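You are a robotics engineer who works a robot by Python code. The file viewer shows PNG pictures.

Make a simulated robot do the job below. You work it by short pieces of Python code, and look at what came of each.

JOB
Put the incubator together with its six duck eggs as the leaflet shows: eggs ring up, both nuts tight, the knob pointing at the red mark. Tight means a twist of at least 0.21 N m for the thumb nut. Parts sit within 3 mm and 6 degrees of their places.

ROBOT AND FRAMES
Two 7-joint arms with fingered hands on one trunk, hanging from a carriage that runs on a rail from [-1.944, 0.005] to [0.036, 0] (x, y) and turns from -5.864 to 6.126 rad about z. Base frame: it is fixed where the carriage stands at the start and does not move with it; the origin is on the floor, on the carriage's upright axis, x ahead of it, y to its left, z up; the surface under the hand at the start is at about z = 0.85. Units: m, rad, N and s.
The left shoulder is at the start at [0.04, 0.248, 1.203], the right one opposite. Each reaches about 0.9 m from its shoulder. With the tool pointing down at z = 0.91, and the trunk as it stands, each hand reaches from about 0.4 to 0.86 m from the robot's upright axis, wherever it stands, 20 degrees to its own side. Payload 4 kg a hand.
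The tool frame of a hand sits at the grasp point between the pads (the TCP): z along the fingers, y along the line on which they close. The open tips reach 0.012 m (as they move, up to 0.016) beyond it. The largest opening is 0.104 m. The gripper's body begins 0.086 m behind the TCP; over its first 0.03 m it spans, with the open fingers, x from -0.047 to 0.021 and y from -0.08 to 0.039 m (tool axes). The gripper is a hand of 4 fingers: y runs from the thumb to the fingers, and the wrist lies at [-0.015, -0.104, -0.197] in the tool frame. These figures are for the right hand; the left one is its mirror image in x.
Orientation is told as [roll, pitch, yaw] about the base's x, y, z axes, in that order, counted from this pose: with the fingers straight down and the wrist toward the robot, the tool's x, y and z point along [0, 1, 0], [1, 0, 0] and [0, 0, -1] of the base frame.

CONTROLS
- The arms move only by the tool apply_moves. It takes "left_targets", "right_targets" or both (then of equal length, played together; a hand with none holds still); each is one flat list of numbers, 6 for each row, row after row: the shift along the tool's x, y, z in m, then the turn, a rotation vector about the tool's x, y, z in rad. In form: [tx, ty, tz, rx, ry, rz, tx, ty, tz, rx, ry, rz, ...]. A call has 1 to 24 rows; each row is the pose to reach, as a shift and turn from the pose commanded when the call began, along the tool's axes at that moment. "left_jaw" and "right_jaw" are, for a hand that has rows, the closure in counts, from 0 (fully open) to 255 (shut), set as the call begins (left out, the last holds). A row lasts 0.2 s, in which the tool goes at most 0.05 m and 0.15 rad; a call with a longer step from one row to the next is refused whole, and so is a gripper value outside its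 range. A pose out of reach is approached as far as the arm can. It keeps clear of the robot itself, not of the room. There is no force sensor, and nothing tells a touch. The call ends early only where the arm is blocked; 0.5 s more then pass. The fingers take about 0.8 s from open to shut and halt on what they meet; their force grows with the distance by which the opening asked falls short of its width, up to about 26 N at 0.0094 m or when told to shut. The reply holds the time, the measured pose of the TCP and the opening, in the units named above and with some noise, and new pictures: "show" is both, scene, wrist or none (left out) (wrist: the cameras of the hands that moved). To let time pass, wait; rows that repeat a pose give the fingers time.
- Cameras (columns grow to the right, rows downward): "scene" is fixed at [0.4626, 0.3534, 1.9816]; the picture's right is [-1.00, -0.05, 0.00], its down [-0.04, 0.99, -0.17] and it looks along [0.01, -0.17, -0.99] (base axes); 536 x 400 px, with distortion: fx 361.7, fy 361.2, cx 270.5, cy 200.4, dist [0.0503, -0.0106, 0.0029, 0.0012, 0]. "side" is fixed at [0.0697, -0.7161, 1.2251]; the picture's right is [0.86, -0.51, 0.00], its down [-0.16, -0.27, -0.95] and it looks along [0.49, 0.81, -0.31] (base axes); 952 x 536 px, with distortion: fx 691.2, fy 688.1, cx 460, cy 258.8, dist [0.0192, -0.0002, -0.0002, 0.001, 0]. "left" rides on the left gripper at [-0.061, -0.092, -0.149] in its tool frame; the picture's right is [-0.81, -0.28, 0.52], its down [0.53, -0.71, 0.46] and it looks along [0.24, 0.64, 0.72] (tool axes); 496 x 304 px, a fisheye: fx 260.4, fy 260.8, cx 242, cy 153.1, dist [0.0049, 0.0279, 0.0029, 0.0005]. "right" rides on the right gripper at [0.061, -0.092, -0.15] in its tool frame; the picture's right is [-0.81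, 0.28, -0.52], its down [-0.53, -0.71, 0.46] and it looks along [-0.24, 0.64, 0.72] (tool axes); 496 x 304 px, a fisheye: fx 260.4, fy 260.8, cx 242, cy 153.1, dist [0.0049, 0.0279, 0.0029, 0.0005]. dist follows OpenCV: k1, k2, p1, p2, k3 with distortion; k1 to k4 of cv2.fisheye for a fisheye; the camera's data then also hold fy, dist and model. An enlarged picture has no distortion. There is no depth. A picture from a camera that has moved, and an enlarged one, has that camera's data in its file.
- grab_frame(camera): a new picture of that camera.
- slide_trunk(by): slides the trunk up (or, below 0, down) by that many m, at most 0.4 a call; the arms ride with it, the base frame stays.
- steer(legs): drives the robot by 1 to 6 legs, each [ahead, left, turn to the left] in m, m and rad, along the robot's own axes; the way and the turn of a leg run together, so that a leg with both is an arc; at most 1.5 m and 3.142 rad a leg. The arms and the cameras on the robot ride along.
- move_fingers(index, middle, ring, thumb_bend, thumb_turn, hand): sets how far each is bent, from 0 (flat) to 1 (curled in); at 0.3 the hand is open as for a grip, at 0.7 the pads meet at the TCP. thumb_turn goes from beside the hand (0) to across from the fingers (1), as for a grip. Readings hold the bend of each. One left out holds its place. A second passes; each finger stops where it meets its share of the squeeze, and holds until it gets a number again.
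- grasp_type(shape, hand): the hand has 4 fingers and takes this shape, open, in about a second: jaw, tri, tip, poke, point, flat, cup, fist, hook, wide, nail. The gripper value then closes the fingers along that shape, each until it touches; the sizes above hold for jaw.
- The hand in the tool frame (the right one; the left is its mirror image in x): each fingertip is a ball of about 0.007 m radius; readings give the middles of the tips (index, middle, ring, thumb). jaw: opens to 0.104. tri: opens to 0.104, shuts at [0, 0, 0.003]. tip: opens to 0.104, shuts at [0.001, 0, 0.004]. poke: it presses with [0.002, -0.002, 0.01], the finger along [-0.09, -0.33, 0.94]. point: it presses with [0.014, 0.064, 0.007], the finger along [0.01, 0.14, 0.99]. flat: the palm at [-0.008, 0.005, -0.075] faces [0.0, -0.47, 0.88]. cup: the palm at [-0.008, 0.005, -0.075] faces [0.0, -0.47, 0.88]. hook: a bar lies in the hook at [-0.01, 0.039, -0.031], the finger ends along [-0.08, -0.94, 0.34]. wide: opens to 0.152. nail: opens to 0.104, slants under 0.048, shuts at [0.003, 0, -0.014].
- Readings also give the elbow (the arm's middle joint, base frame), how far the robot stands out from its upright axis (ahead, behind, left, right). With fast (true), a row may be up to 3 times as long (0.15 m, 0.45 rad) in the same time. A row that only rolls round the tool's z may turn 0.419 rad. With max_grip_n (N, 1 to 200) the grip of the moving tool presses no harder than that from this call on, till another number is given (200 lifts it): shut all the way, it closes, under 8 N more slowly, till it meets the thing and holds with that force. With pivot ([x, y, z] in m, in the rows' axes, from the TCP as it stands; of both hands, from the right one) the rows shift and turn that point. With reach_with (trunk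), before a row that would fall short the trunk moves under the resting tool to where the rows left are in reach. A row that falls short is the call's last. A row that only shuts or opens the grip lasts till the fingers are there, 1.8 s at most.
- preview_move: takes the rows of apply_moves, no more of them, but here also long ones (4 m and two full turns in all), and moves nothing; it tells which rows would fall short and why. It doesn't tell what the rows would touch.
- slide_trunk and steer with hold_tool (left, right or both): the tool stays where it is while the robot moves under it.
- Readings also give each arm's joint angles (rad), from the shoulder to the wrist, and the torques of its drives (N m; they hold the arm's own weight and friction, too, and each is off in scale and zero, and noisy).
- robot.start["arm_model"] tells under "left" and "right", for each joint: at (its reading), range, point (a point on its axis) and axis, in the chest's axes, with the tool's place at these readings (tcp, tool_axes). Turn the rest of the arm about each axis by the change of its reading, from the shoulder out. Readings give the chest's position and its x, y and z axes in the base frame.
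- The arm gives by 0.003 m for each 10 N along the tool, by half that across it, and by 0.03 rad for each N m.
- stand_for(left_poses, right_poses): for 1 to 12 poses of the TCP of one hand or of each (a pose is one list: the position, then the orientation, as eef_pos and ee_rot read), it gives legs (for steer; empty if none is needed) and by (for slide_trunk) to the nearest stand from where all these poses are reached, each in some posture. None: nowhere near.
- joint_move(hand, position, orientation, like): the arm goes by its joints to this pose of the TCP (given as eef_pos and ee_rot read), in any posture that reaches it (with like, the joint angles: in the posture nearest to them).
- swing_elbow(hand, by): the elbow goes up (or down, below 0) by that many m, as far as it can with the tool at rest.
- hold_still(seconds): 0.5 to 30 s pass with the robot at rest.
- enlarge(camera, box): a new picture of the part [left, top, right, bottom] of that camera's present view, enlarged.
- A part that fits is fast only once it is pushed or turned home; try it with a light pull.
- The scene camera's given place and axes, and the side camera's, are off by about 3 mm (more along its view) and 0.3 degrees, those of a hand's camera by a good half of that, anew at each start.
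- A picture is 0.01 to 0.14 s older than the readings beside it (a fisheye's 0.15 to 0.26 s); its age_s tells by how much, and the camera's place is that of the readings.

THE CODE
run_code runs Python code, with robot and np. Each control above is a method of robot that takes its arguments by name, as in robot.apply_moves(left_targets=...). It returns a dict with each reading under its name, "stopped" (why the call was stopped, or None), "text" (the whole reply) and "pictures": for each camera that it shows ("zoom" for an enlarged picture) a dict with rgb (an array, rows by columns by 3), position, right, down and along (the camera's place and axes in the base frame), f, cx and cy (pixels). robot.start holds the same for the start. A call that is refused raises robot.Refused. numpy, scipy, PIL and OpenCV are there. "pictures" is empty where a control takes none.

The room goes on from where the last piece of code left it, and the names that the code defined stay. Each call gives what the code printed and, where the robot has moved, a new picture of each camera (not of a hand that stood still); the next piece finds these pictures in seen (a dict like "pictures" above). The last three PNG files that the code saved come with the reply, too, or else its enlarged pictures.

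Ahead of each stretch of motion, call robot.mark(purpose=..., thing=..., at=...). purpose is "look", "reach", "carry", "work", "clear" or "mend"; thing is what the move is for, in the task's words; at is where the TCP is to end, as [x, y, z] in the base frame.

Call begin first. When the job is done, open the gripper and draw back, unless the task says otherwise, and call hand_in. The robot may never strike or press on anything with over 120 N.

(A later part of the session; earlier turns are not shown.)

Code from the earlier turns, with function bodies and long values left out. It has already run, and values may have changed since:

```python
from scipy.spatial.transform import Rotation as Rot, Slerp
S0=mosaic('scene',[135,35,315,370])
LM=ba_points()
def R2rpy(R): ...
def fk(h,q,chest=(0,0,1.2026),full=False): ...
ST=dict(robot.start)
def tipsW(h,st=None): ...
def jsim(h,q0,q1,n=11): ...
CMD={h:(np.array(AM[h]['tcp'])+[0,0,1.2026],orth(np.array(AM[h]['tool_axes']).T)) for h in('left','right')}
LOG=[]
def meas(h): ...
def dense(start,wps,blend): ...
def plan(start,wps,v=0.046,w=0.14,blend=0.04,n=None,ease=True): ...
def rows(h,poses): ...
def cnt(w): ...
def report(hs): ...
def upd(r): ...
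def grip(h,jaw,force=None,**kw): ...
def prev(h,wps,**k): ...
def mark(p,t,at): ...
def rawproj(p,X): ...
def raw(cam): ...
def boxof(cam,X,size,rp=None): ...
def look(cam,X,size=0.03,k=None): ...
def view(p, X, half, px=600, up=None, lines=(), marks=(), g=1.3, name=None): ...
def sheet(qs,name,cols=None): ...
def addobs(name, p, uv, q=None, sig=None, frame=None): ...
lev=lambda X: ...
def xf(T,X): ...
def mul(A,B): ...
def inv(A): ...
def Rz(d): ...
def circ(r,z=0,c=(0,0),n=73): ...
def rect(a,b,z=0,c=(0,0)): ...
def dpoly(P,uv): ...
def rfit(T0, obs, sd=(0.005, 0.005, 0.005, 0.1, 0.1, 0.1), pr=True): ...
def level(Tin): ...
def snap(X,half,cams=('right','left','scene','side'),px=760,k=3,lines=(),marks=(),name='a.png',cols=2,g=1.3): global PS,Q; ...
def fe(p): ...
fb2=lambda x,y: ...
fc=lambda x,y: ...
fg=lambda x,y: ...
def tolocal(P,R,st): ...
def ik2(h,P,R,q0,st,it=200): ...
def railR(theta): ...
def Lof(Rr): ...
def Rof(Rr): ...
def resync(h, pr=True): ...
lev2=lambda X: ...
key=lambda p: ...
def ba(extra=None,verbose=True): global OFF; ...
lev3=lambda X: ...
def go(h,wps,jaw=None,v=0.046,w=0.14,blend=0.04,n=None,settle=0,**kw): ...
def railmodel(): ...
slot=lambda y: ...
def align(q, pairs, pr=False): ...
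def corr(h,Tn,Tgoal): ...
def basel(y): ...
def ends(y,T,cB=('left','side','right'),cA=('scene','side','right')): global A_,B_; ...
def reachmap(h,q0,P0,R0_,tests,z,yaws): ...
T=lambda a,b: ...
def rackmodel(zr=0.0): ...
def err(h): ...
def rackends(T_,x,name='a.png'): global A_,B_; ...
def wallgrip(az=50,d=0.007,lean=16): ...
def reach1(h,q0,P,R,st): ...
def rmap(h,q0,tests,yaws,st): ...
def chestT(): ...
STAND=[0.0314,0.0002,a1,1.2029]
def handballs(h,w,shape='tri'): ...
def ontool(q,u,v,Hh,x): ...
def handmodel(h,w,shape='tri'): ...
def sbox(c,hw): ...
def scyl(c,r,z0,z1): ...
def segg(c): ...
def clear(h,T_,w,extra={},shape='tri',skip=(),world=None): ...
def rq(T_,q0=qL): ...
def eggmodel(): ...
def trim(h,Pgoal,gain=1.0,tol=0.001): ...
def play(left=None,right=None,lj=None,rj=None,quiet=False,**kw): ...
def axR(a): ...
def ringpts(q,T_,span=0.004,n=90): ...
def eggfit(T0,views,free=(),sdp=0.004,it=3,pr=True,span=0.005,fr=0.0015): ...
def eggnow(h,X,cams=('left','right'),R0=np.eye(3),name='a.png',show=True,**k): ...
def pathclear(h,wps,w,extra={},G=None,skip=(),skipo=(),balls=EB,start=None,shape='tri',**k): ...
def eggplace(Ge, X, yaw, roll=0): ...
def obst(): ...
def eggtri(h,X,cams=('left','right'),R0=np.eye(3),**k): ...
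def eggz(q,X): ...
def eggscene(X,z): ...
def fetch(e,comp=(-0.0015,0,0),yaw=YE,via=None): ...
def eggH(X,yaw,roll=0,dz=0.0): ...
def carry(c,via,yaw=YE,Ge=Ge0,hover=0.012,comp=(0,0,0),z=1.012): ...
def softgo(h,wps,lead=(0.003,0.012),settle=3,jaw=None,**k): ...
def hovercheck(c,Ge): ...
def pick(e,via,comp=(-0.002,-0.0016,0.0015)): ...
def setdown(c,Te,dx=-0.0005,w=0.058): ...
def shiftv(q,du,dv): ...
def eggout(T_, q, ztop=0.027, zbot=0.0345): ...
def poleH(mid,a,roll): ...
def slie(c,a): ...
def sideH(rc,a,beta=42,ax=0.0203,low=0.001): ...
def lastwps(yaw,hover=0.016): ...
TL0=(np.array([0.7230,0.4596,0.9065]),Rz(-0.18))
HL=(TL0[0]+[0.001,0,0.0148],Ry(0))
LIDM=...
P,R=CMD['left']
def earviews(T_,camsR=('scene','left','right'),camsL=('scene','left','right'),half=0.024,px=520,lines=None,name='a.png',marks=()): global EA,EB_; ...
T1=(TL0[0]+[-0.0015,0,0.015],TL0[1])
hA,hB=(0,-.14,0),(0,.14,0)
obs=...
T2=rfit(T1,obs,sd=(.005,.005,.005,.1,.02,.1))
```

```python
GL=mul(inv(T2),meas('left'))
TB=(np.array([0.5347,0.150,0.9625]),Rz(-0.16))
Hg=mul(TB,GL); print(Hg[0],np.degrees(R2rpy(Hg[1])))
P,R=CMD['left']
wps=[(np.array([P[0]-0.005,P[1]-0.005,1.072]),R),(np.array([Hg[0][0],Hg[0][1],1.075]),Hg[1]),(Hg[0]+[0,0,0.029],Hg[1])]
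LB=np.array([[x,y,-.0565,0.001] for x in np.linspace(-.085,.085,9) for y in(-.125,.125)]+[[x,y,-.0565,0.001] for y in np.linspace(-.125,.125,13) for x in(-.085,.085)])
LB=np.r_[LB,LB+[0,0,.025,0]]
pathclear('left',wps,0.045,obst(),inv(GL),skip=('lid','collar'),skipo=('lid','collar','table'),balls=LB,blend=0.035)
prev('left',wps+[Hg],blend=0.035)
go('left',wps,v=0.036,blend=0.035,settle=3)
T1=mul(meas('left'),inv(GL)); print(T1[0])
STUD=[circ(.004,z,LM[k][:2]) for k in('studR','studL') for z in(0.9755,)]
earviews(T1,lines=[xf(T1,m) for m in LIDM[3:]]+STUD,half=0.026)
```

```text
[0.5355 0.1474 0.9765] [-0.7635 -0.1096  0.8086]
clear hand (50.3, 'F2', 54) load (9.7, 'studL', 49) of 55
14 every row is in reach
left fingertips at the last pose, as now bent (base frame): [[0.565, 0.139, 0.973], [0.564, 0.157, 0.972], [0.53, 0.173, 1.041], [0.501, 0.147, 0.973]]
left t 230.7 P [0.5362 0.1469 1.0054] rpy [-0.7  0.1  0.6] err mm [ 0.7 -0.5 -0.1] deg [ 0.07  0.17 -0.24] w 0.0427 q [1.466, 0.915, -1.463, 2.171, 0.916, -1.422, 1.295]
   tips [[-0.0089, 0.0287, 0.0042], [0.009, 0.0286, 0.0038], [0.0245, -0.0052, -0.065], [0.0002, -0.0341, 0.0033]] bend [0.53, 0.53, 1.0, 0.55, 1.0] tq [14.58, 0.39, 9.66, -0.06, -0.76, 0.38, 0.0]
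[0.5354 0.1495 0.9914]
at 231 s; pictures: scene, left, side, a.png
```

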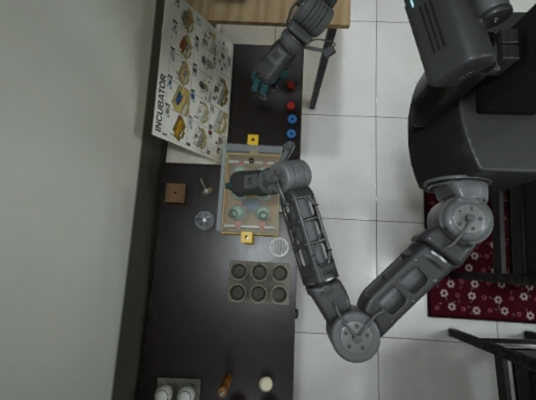

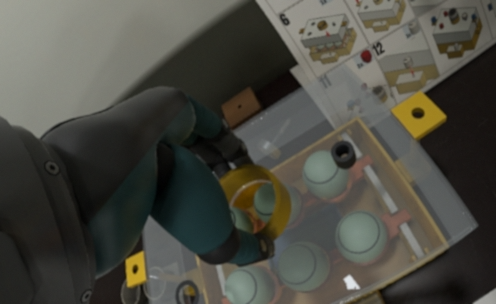

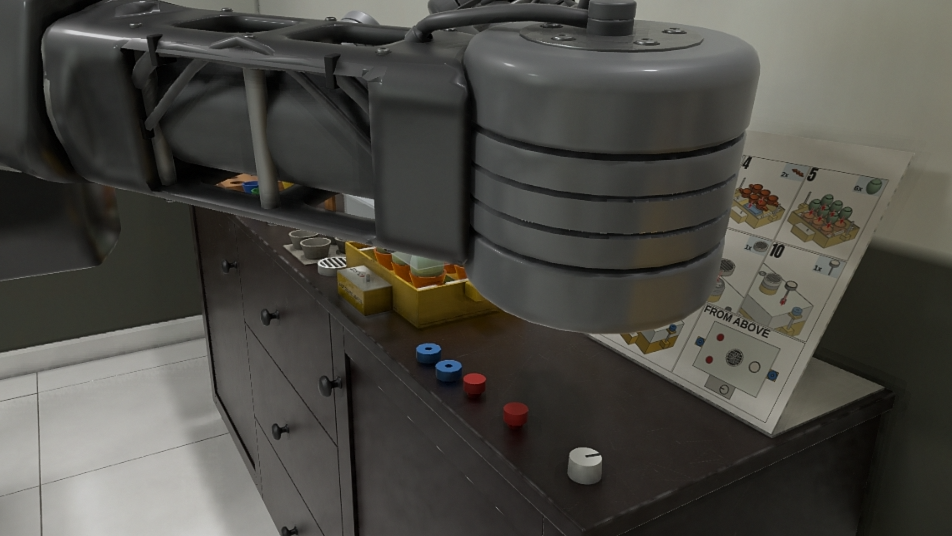

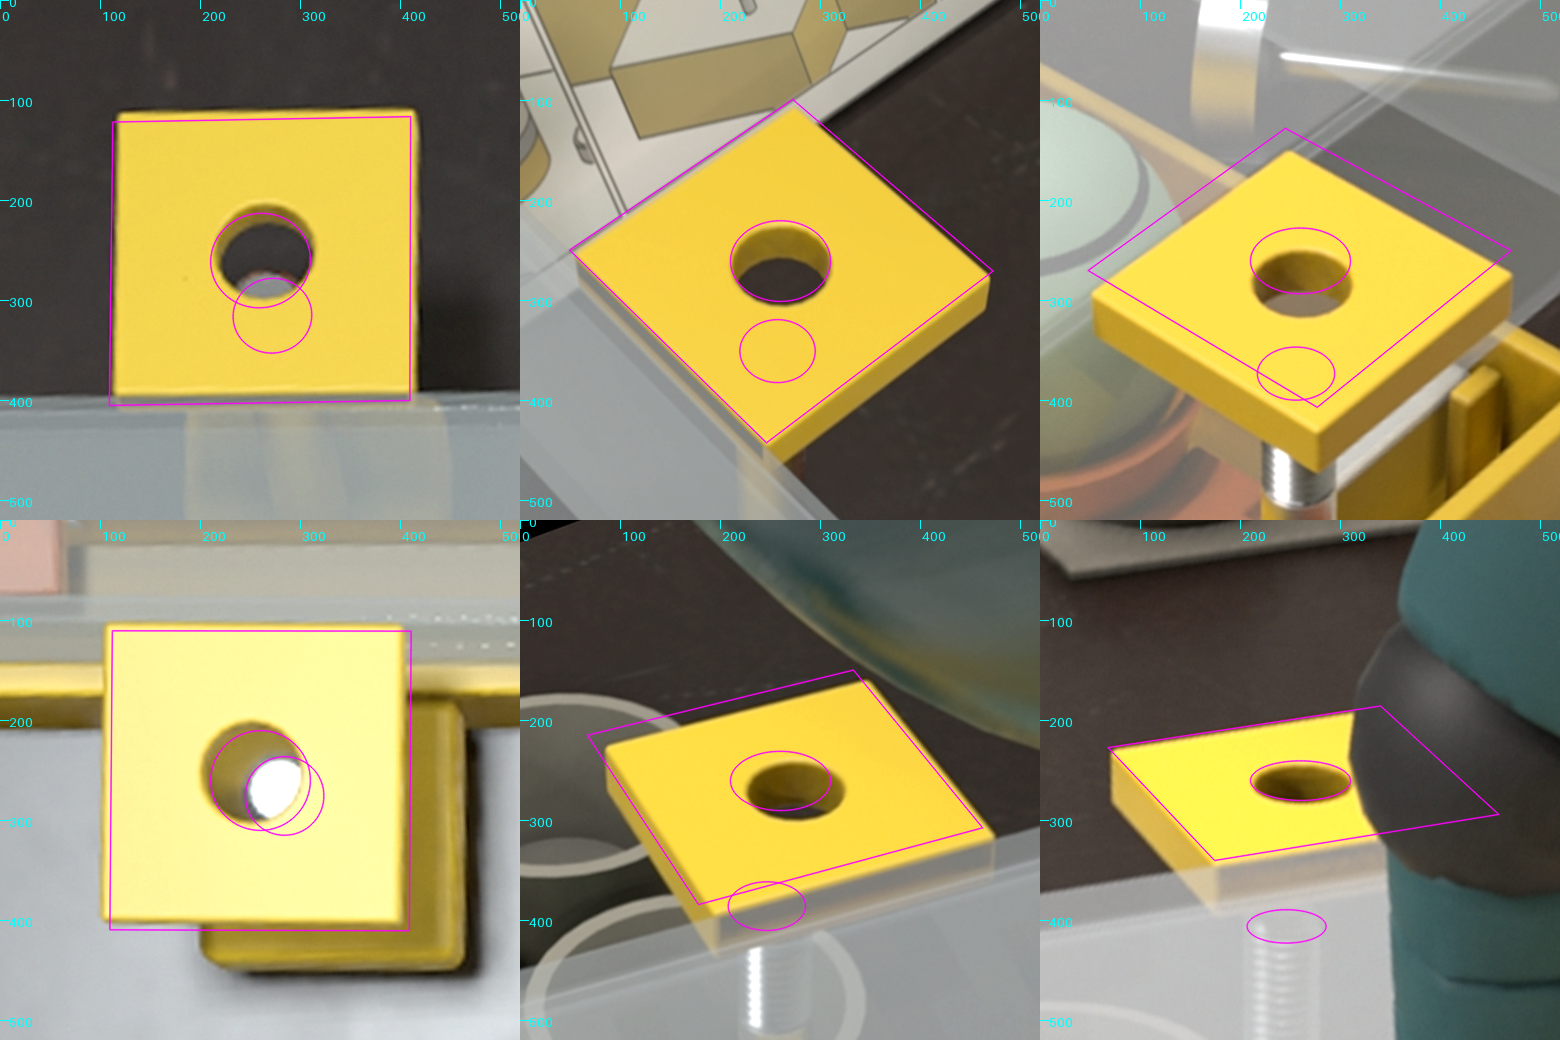

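```python
obs=[(EA['scene'],(265,250),hA),(dict(EA['right'],wt=.7),(259,283),hA),(EB_['scene'],(252,252),hB),(dict(EB_['right'],wt=.7),(263,263),hB),(dict(EA['left'],wt=.3),(260,265),hA),(dict(EB_['left'],wt=.3),(276,271),hB)]
T2=rfit(T1,obs,sd=(.005,.005,.005,.1,.02,.1))
print((xf(T2,hA)-LM['studR'])*1000,(xf(T2,hB)-LM['studL'])*1000)
for k in('studR','studL'):
    q=view(S0,LM[k],.015,400,marks=[LM[k]]); globals()['q'+k]=q
qa=snap(T2[0]+[0,0,-.03],(0.17,0.11),cams=('right',),k=4,px=1400,lines=[xf(T2,m) for m in LIDM]+[rect(.085,.125,.906,(.5347,.15))],name='b.png',cols=1)['right'] if 0 else None
qa=view(look('right',T2[0]+[0,0,-.03],0.17,4),T2[0]+[0,0,-.03],0.17,1300,lines=[xf(T2,m) for m in LIDM]+[rect(.085,.125,.906,(.5347,.15))])
sheet([qa],'b.png',1); sheet([qstudR,qstudL],'a.png',2)
```

```text
fit [0.5354 0.1485 0.9906] rot [ 0.4  0.2 -0.7] res mm [ 0.3  0.5  0.4 -0.3  0.2 -0.2  0.4  0.   0.4  0.1 -0.1 -0.1]
[-0.5899 -1.5194 12.2216] [ 1.9388 -1.5812 14.1816]
at 231 s; pictures: b.png, a.png
```

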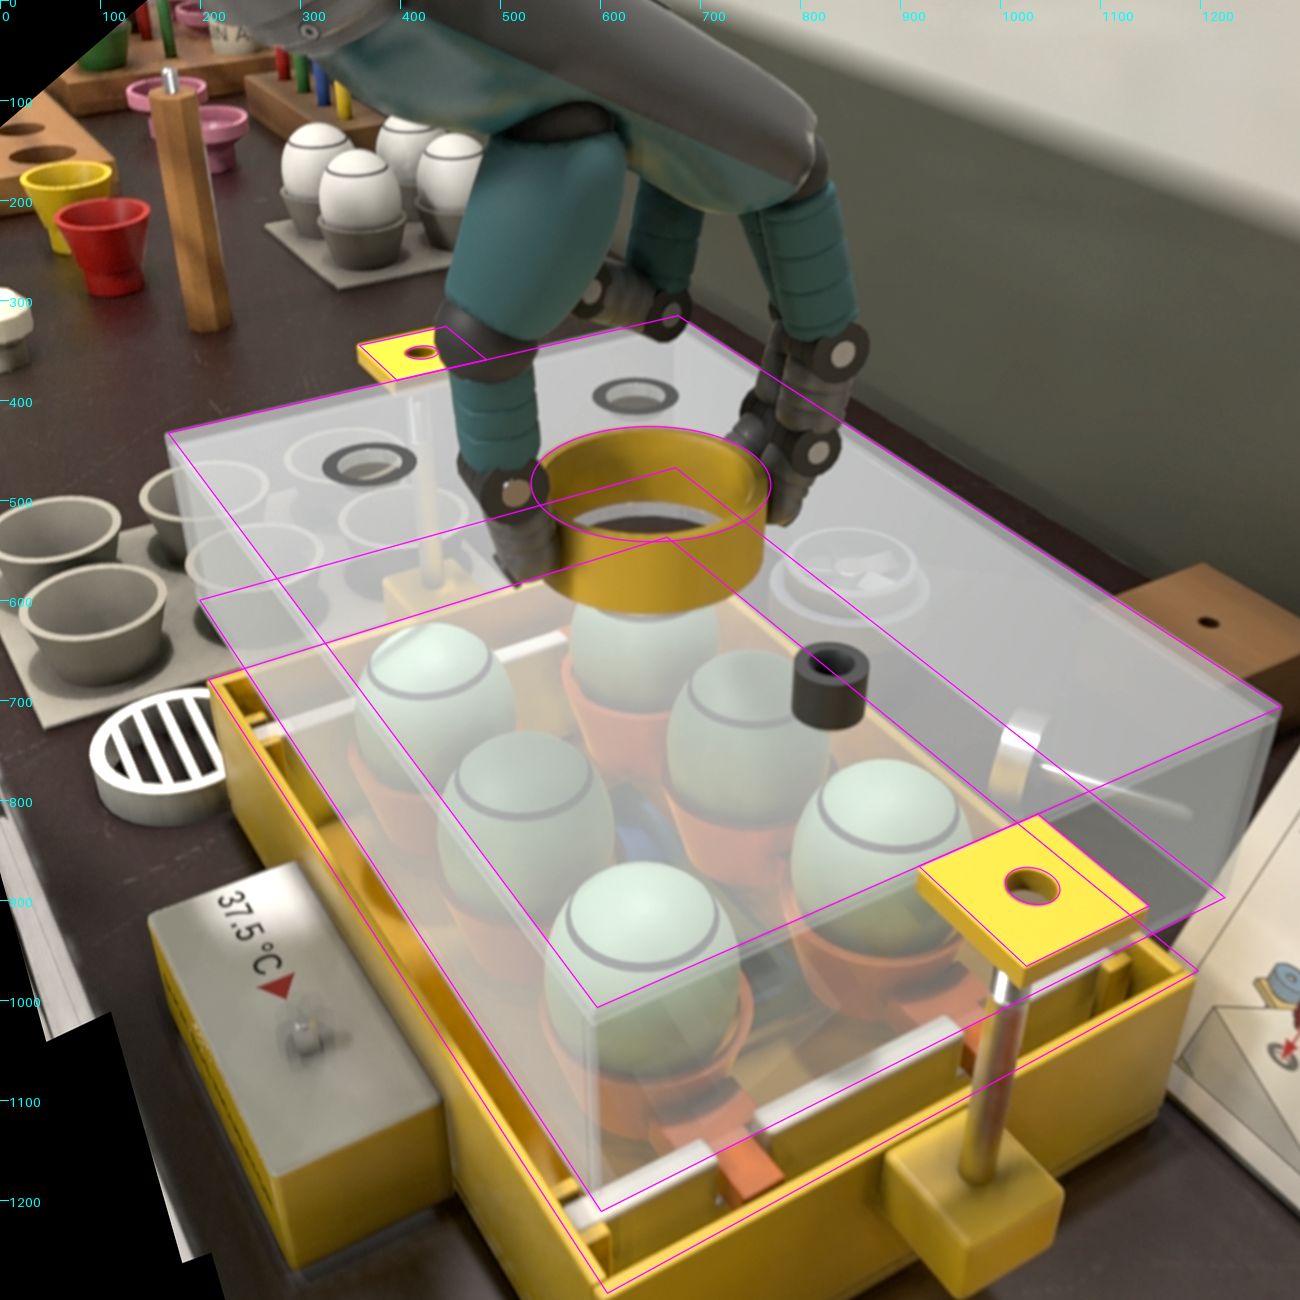

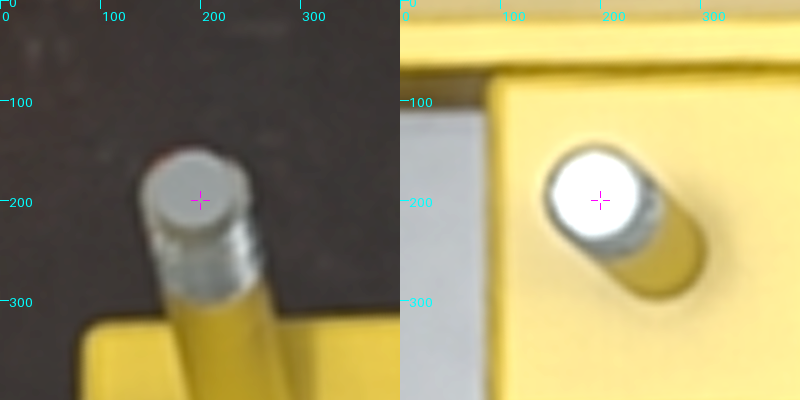

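```python
TB=(np.array([0.5348,0.1497,0.9625]),Rz(-0.14))
GL=mul(inv(T2),meas('left'))
N=corr('left',T2,(TB[0]+[0,0,0.0225],TB[1]))
go('left',[N],v=0.004,settle=2)
T1=mul(meas('left'),inv(GL)); print(T1[0],np.degrees(Rot.from_matrix(T1[1]).as_euler('xyz')))
STUD=[circ(.003,0.9775,c) for c in((0.5348,0.0091),(0.5354,0.2895))]
earviews(T1,lines=[xf(T1,m) for m in LIDM[3:5]]+STUD,half=0.016)
```

```text
move mm [-0.6  1.3 -5.6] rpy [-1.1 -0.3  1.3]
left t 231.6 P [0.5366 0.1488 1.0003] rpy [-1.2 -0.1  1. ] err mm [1.7 0.  0.4] deg [-0.07  0.21 -0.31] w 0.0427 q [1.452, 0.923, -1.466, 2.175, 0.902, -1.412, 1.307]
   tips [[-0.0089, 0.0287, 0.0042], [0.009, 0.0286, 0.0038], [0.0245, -0.0052, -0.065], [0.0002, -0.0341, 0.0033]] bend [0.53, 0.53, 1.0, 0.55, 1.0] tq [14.4, -0.66, 9.47, 0.12, -0.91, 0.38, 0.07]
[0.5358 0.1502 0.9855] [-0.141   0.0452 -0.2119]
at 232 s; pictures: scene, left, side, a.png
```

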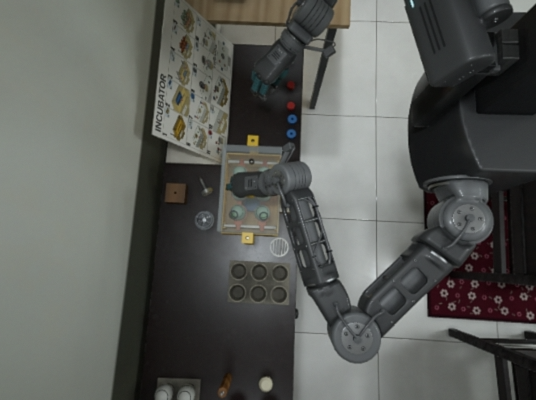

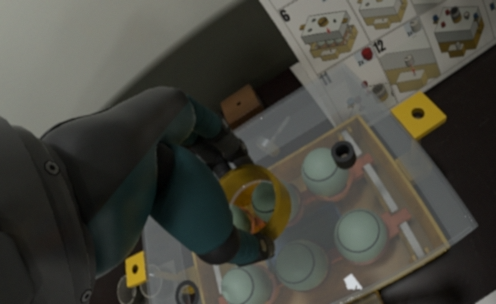

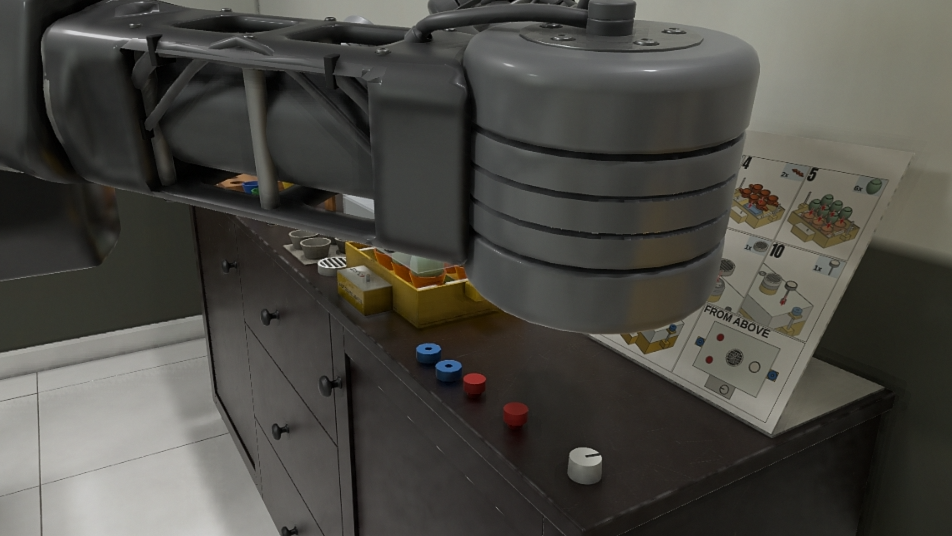

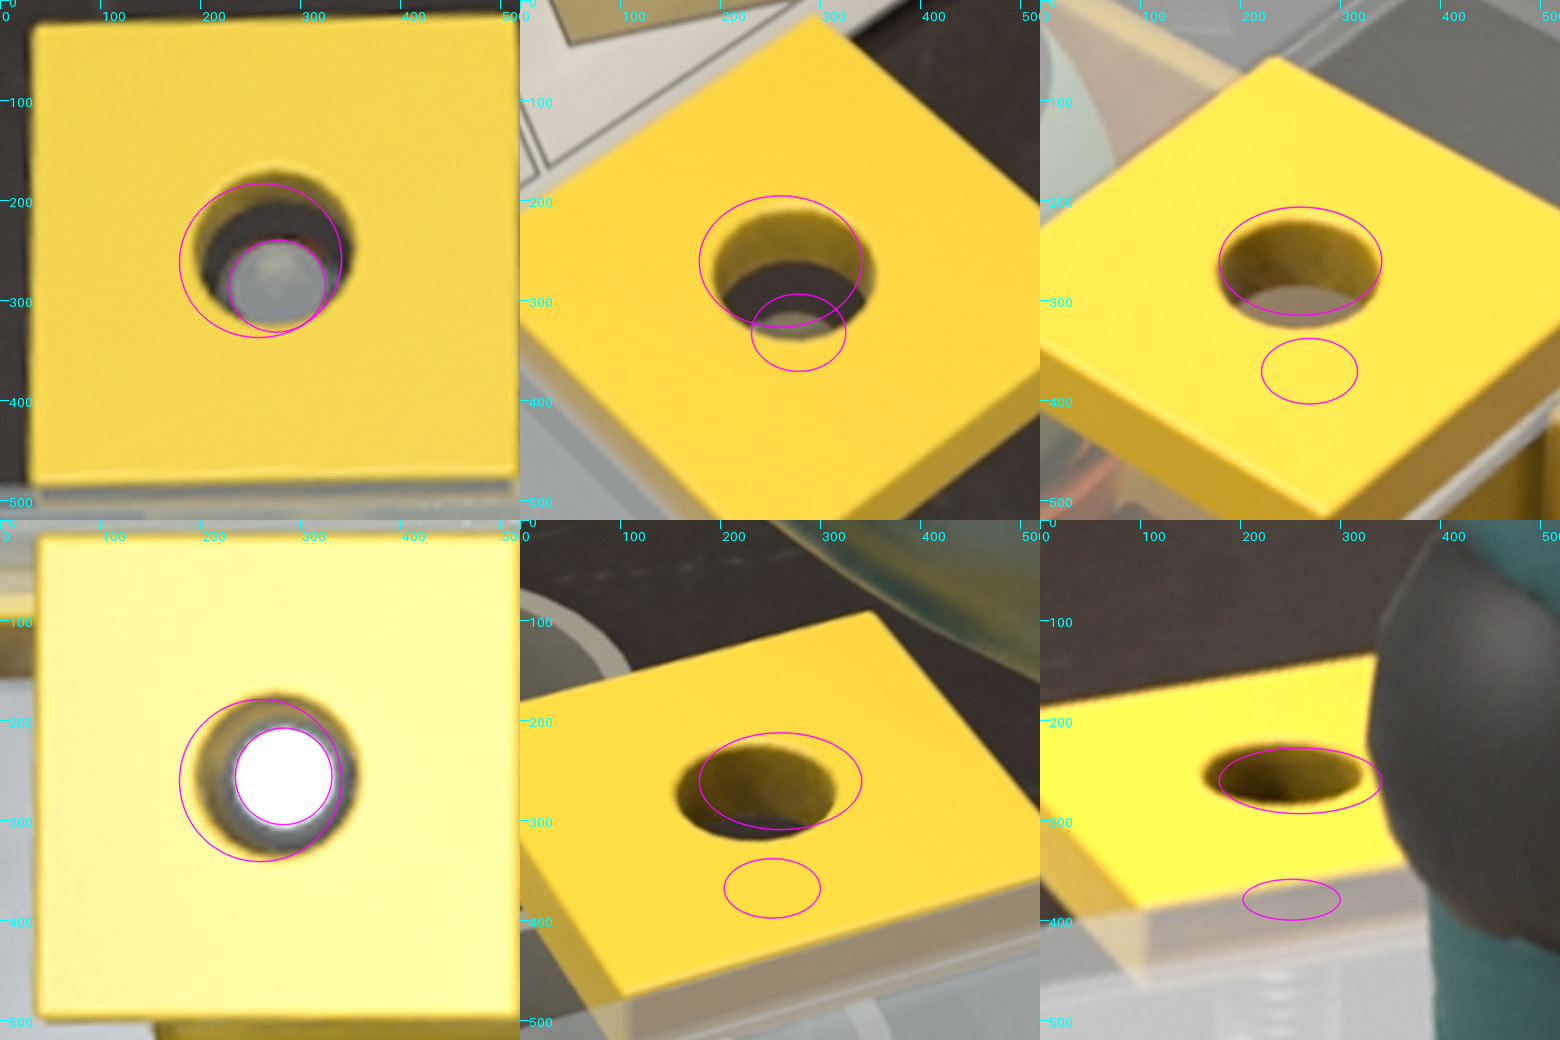

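```python
P,R=CMD['left']
go('left',[(P+[0,-0.0002,-0.0235],R)],v=0.0055,settle=1)
T1=mul(meas('left'),inv(GL)); print(T1[0])
earviews(TB,lines=[xf(TB,m) for m in LIDM[3:]]+STUD,half=0.022)
qa=view(look('right',TB[0]+[0,0,-.03],0.17,4),TB[0]+[0,0,-.03],0.17,1200,lines=[xf(TB,m) for m in LIDM[:2]])
sheet([qa],'b.png',1)
```

```text
left t 233.1 P [0.5357 0.1498 0.9795] rpy [-1.3 -0.2  1.3] err mm [0.8 1.2 3.1] deg [-0.18  0.09 -0.02] w 0.0422 q [1.412, 0.925, -1.487, 2.176, 0.848, -1.388, 1.328]
   tips [[-0.0092, 0.0275, 0.0036], [0.009, 0.0286, 0.0038], [0.0249, -0.0043, -0.0647], [0.0002, -0.0341, 0.0033]] bend [0.53, 0.53, 1.0, 0.55, 1.0] tq [11.34, 0.81, 6.6, 0.53, -0.42, 0.17, -0.11]
[0.5349 0.1512 0.9646]
at 233 s; pictures: scene, left, side, a.png, b.png
```

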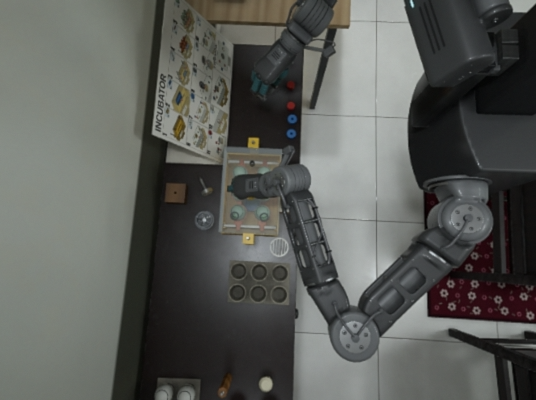

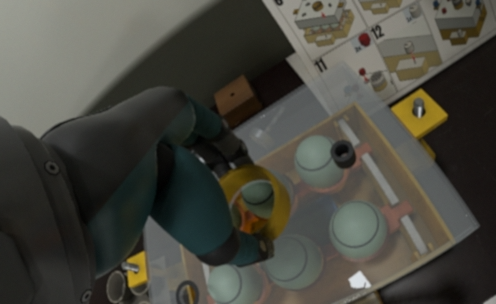

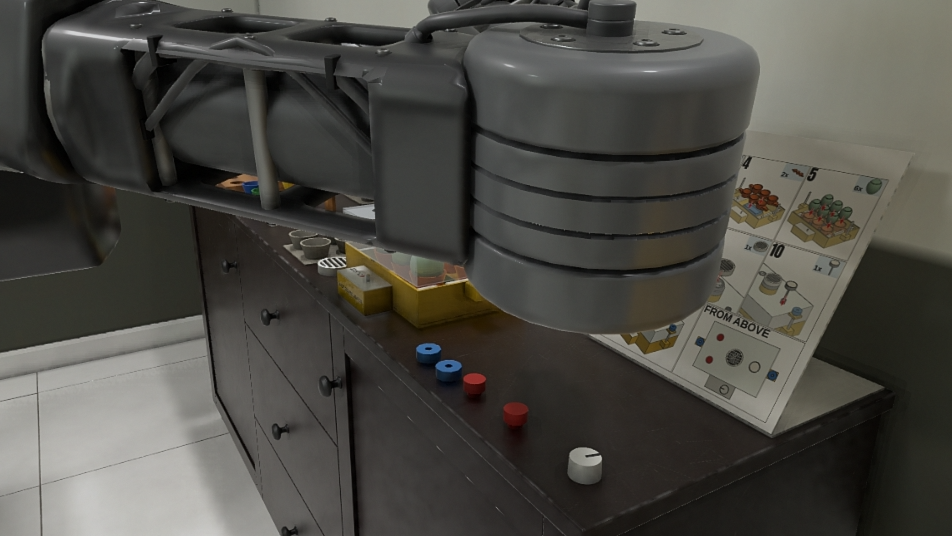

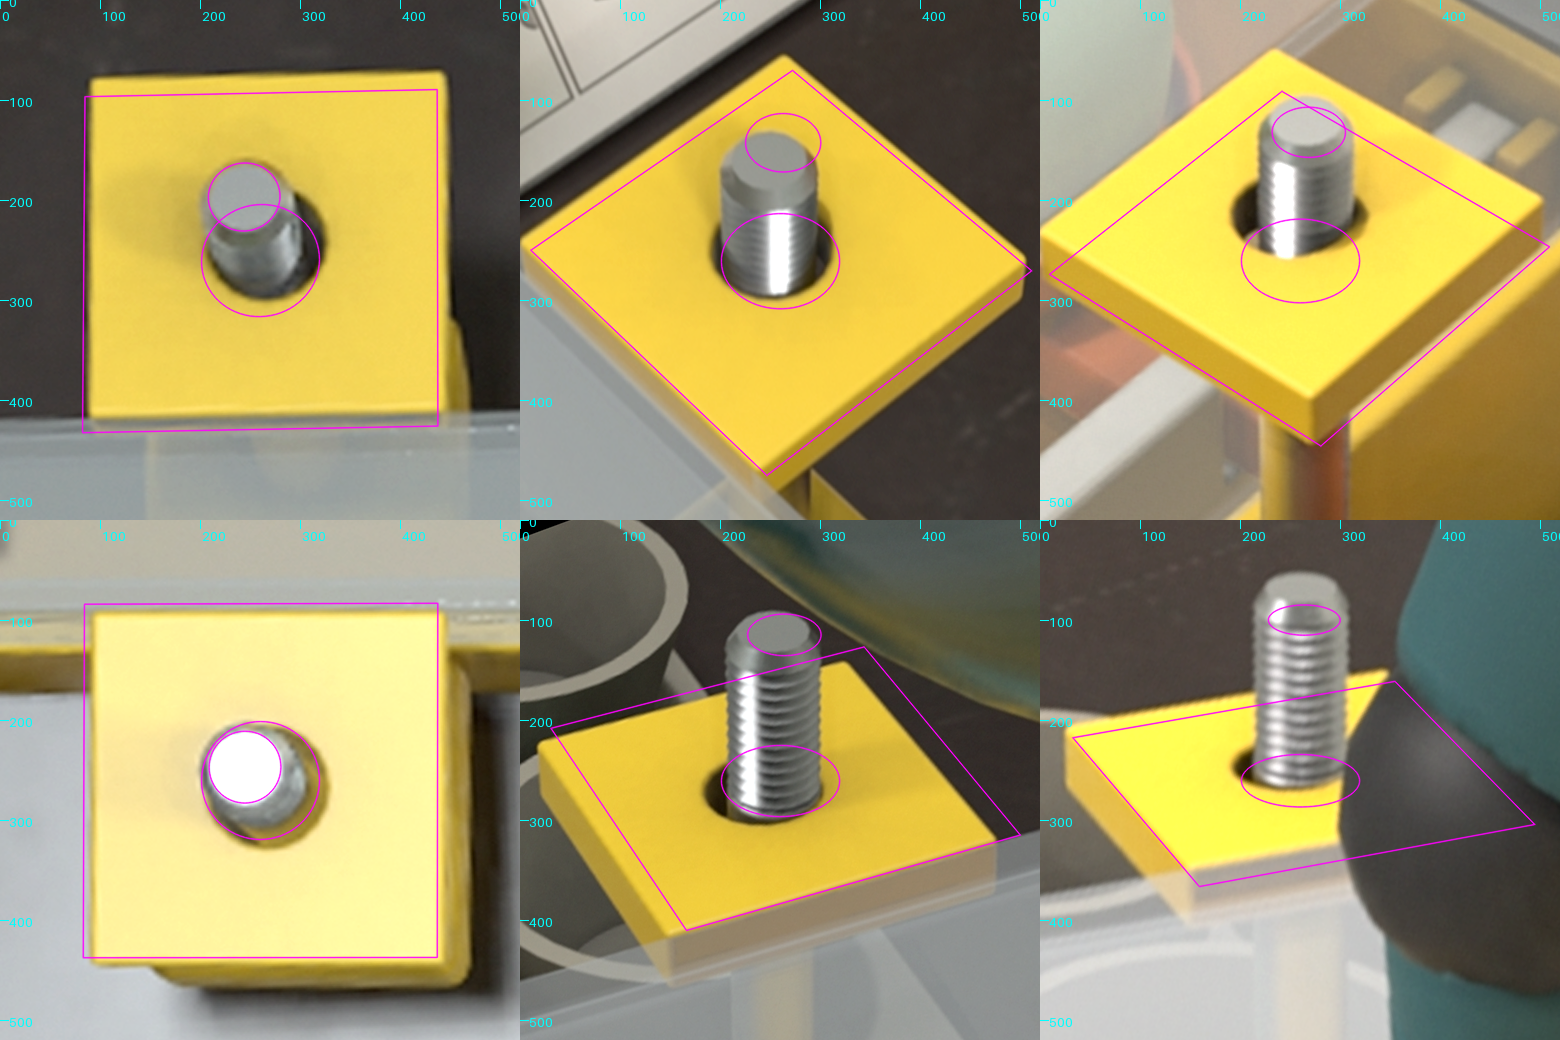

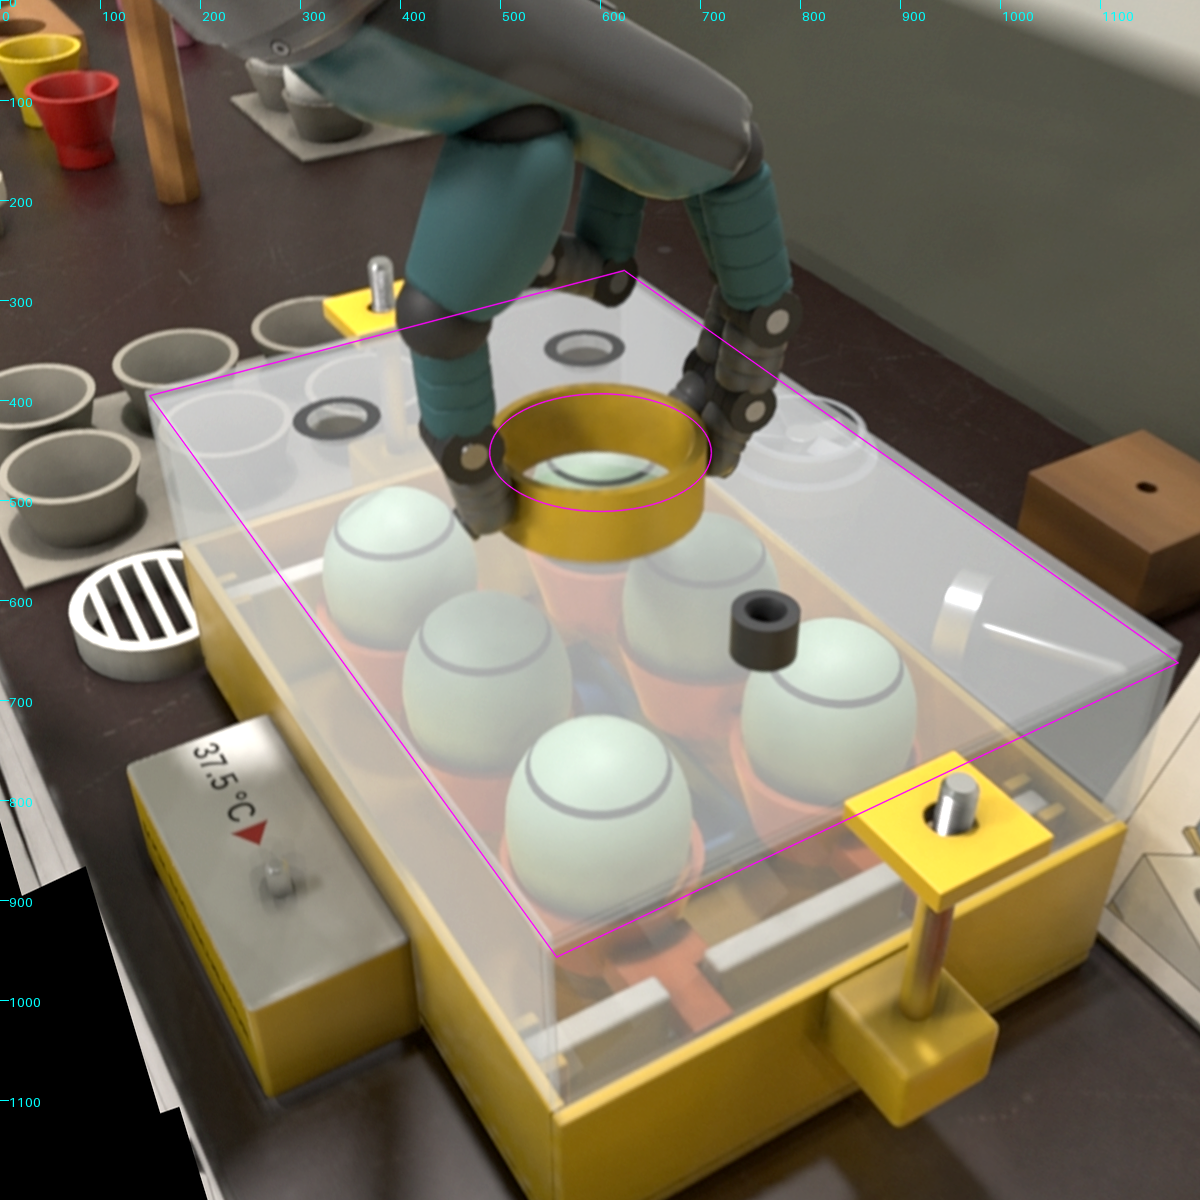

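```python
r=robot.hold_still(seconds=0.5); upd(r); report(['left'])
earviews(TB,lines=[xf(TB,m) for m in LIDM[3:5]]+STUD,half=0.016)
snap(np.array([0.535,0.025,0.925]),0.1,cams=('right','left'),k=5,px=900,name='b.png')
```

```text
left t 233.6 P [0.5356 0.1498 0.9795] rpy [-1.3 -0.2  1.4] err mm [0.7 1.2 3.1] deg [-0.18  0.09  0.09] w 0.0422 q [1.412, 0.925, -1.487, 2.176, 0.848, -1.388, 1.33]
   tips [[-0.0092, 0.0275, 0.0036], [0.009, 0.0286, 0.0038], [0.0249, -0.0043, -0.0647], [0.0002, -0.0341, 0.0033]] bend [0.53, 0.53, 1.0, 0.55, 1.0] tq [11.36, -0.24, 6.34, 0.27, -0.23, 0.22, -0.18]
at 234 s; pictures: scene, side, a.png, b.png
```

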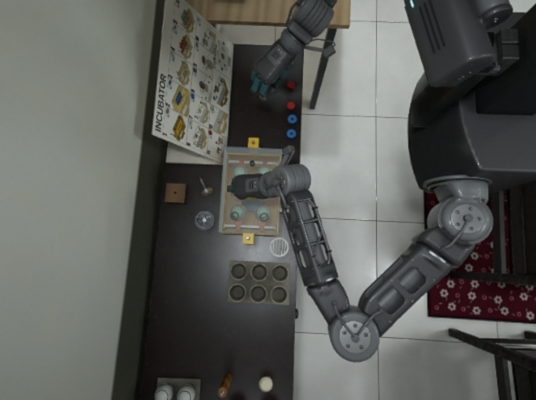

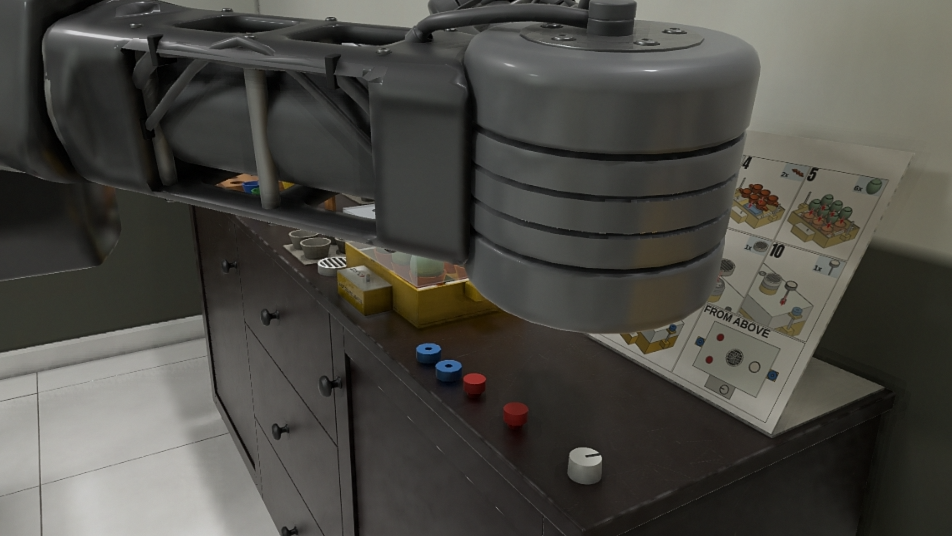

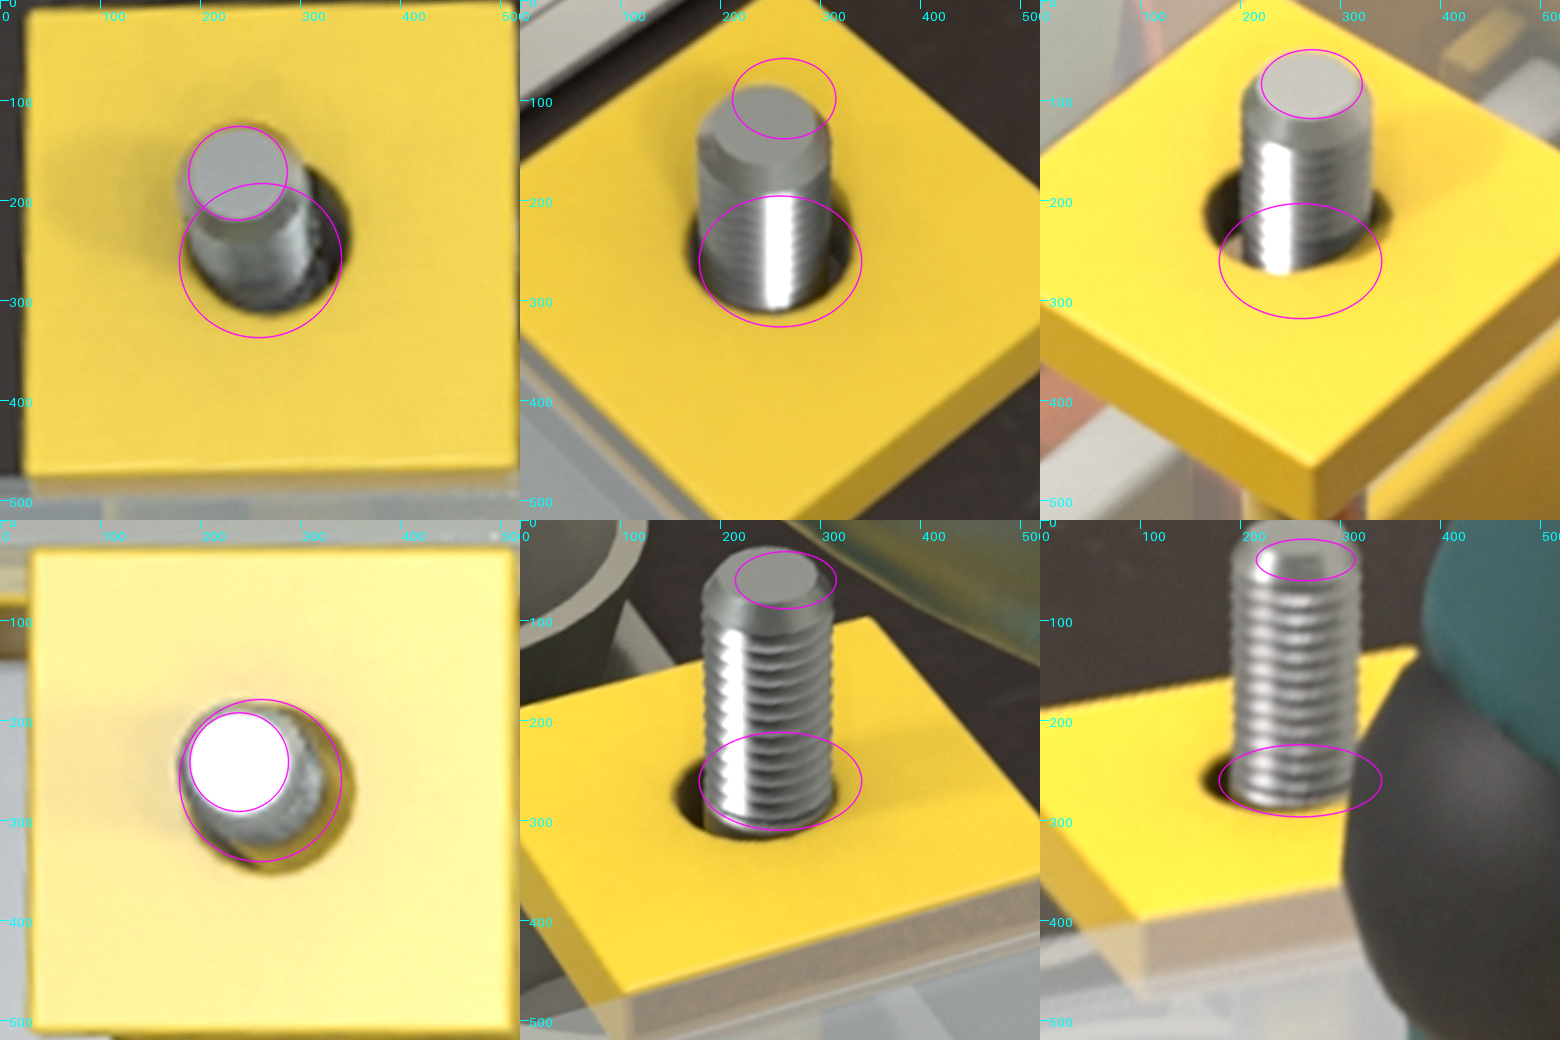

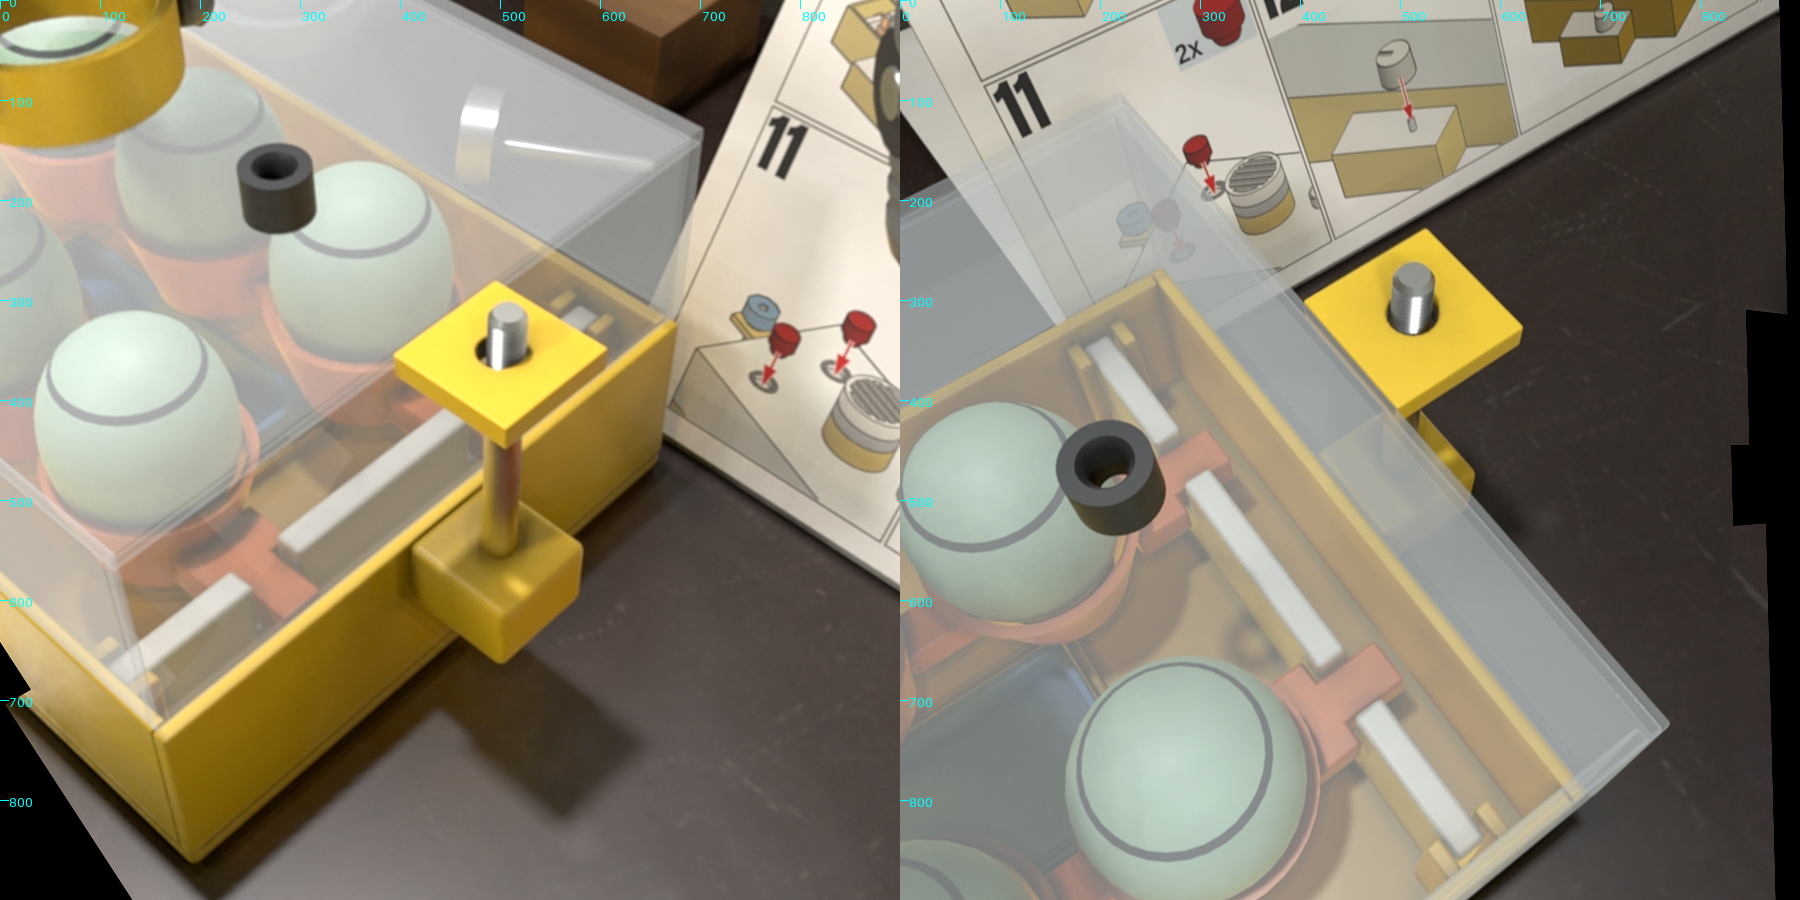

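```python
def jac(h,q=None):
    q=ST[h+'_joint angles'] if q is None else q
    p,r,pts,ax=fk(h,q,(0,0,STAND[3]),True); A=Rz(STAND[2])
    return np.vstack([A@np.cross(ax,p-pts).T,A@ax.T])
def wrench(h,dt,sd=(0.8,0.8,0.6,0.5,0.1,0.1,0.06)):
    J=jac(h); sd=np.array(sd); A=-J.T/sd[:,None]; Pn=np.diag([1/10]*3+[1/1.0]*3)
    C=np.linalg.inv(A.T@A+Pn@Pn); w=C@A.T@(np.array(dt)/sd); print('force on hand',np.round(w[:3],1),'moment at TCP',np.round(w[3:],2),'+-',np.round(np.sqrt(np.diag(C)),2)); return w
for l in LOG[-6:]: print(l['time'],l['left_joint torques'])
wrench('left',np.array([11.35,0.3,6.5,0.4,-0.33,0.2,-0.15])-np.array([14.5,-0.15,9.55,0.03,-0.84,0.38,0.04]))
print(np.round(jac('left'),2))
```

```text
224.6 [15.98, 2.48, 8.47, 0.71, -0.17, 0.84, 0.04]
226.6 [17.75, 2.15, 9.47, 0.38, -0.07, 1.02, 0.0]
230.7 [14.58, 0.39, 9.66, -0.06, -0.76, 0.38, 0.0]
231.6 [14.4, -0.66, 9.47, 0.12, -0.91, 0.38, 0.07]
233.1 [11.34, 0.81, 6.6, 0.53, -0.42, 0.17, -0.11]
233.6 [11.36, -0.24, 6.34, 0.27, -0.23, 0.22, -0.18]
force on hand [ 1.8 -1.1  6.9] moment at TCP [0.19 0.49 0.22] +- [1.78 2.09 1.39 0.42 0.39 0.22]
[[ 0.23  0.1   0.19 -0.33 -0.19  0.04  0.01]
 [ 0.    0.49 -0.09 -0.26 -0.07 -0.21 -0.03]
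 [ 0.46 -0.02  0.43  0.04 -0.09  0.04  0.01]
 [ 0.    0.16 -0.59 -0.09 -0.32 -0.77 -0.6 ]
 [-1.    0.   -0.8  -0.05  0.95 -0.27  0.  ]
 [ 0.    0.99  0.1  -0.99 -0.02 -0.58  0.8 ]]
at 234 s; pictures: none, as the robot has not moved
```

```python
mark('mend','lid',Hg[0])
P,R=CMD['left']
play(left=[(P+[0.0002,-0.0002,0.003],R)]+[(P+[0.0004,-0.0003,0.0055],R)]*3)
T1=mul(meas('left'),inv(GL)); print(T1[0])
earviews(TB,lines=[xf(TB,m) for m in LIDM[3:5]]+STUD,half=0.016)
```

```text
left t 234.5 P [0.536  0.1479 0.9823] rpy [-1.3 -0.1  1.3] err mm [ 0.7 -0.4  0.4] deg [-0.13  0.21 -0.08] w 0.0421 q [1.417, 0.922, -1.48, 2.175, 0.859, -1.396, 1.325]
   tips [[-0.009, 0.0291, 0.0038], [0.009, 0.0286, 0.0038], [0.0249, -0.0043, -0.0647], [0.0002, -0.0341, 0.0033]] bend [0.53, 0.53, 1.0, 0.55, 1.0] tq [14.35, -0.42, 8.98, 1.11, -0.72, 0.34, -0.03]
[0.5352 0.1493 0.9674]
at 235 s; pictures: scene, left, side, a.png
```

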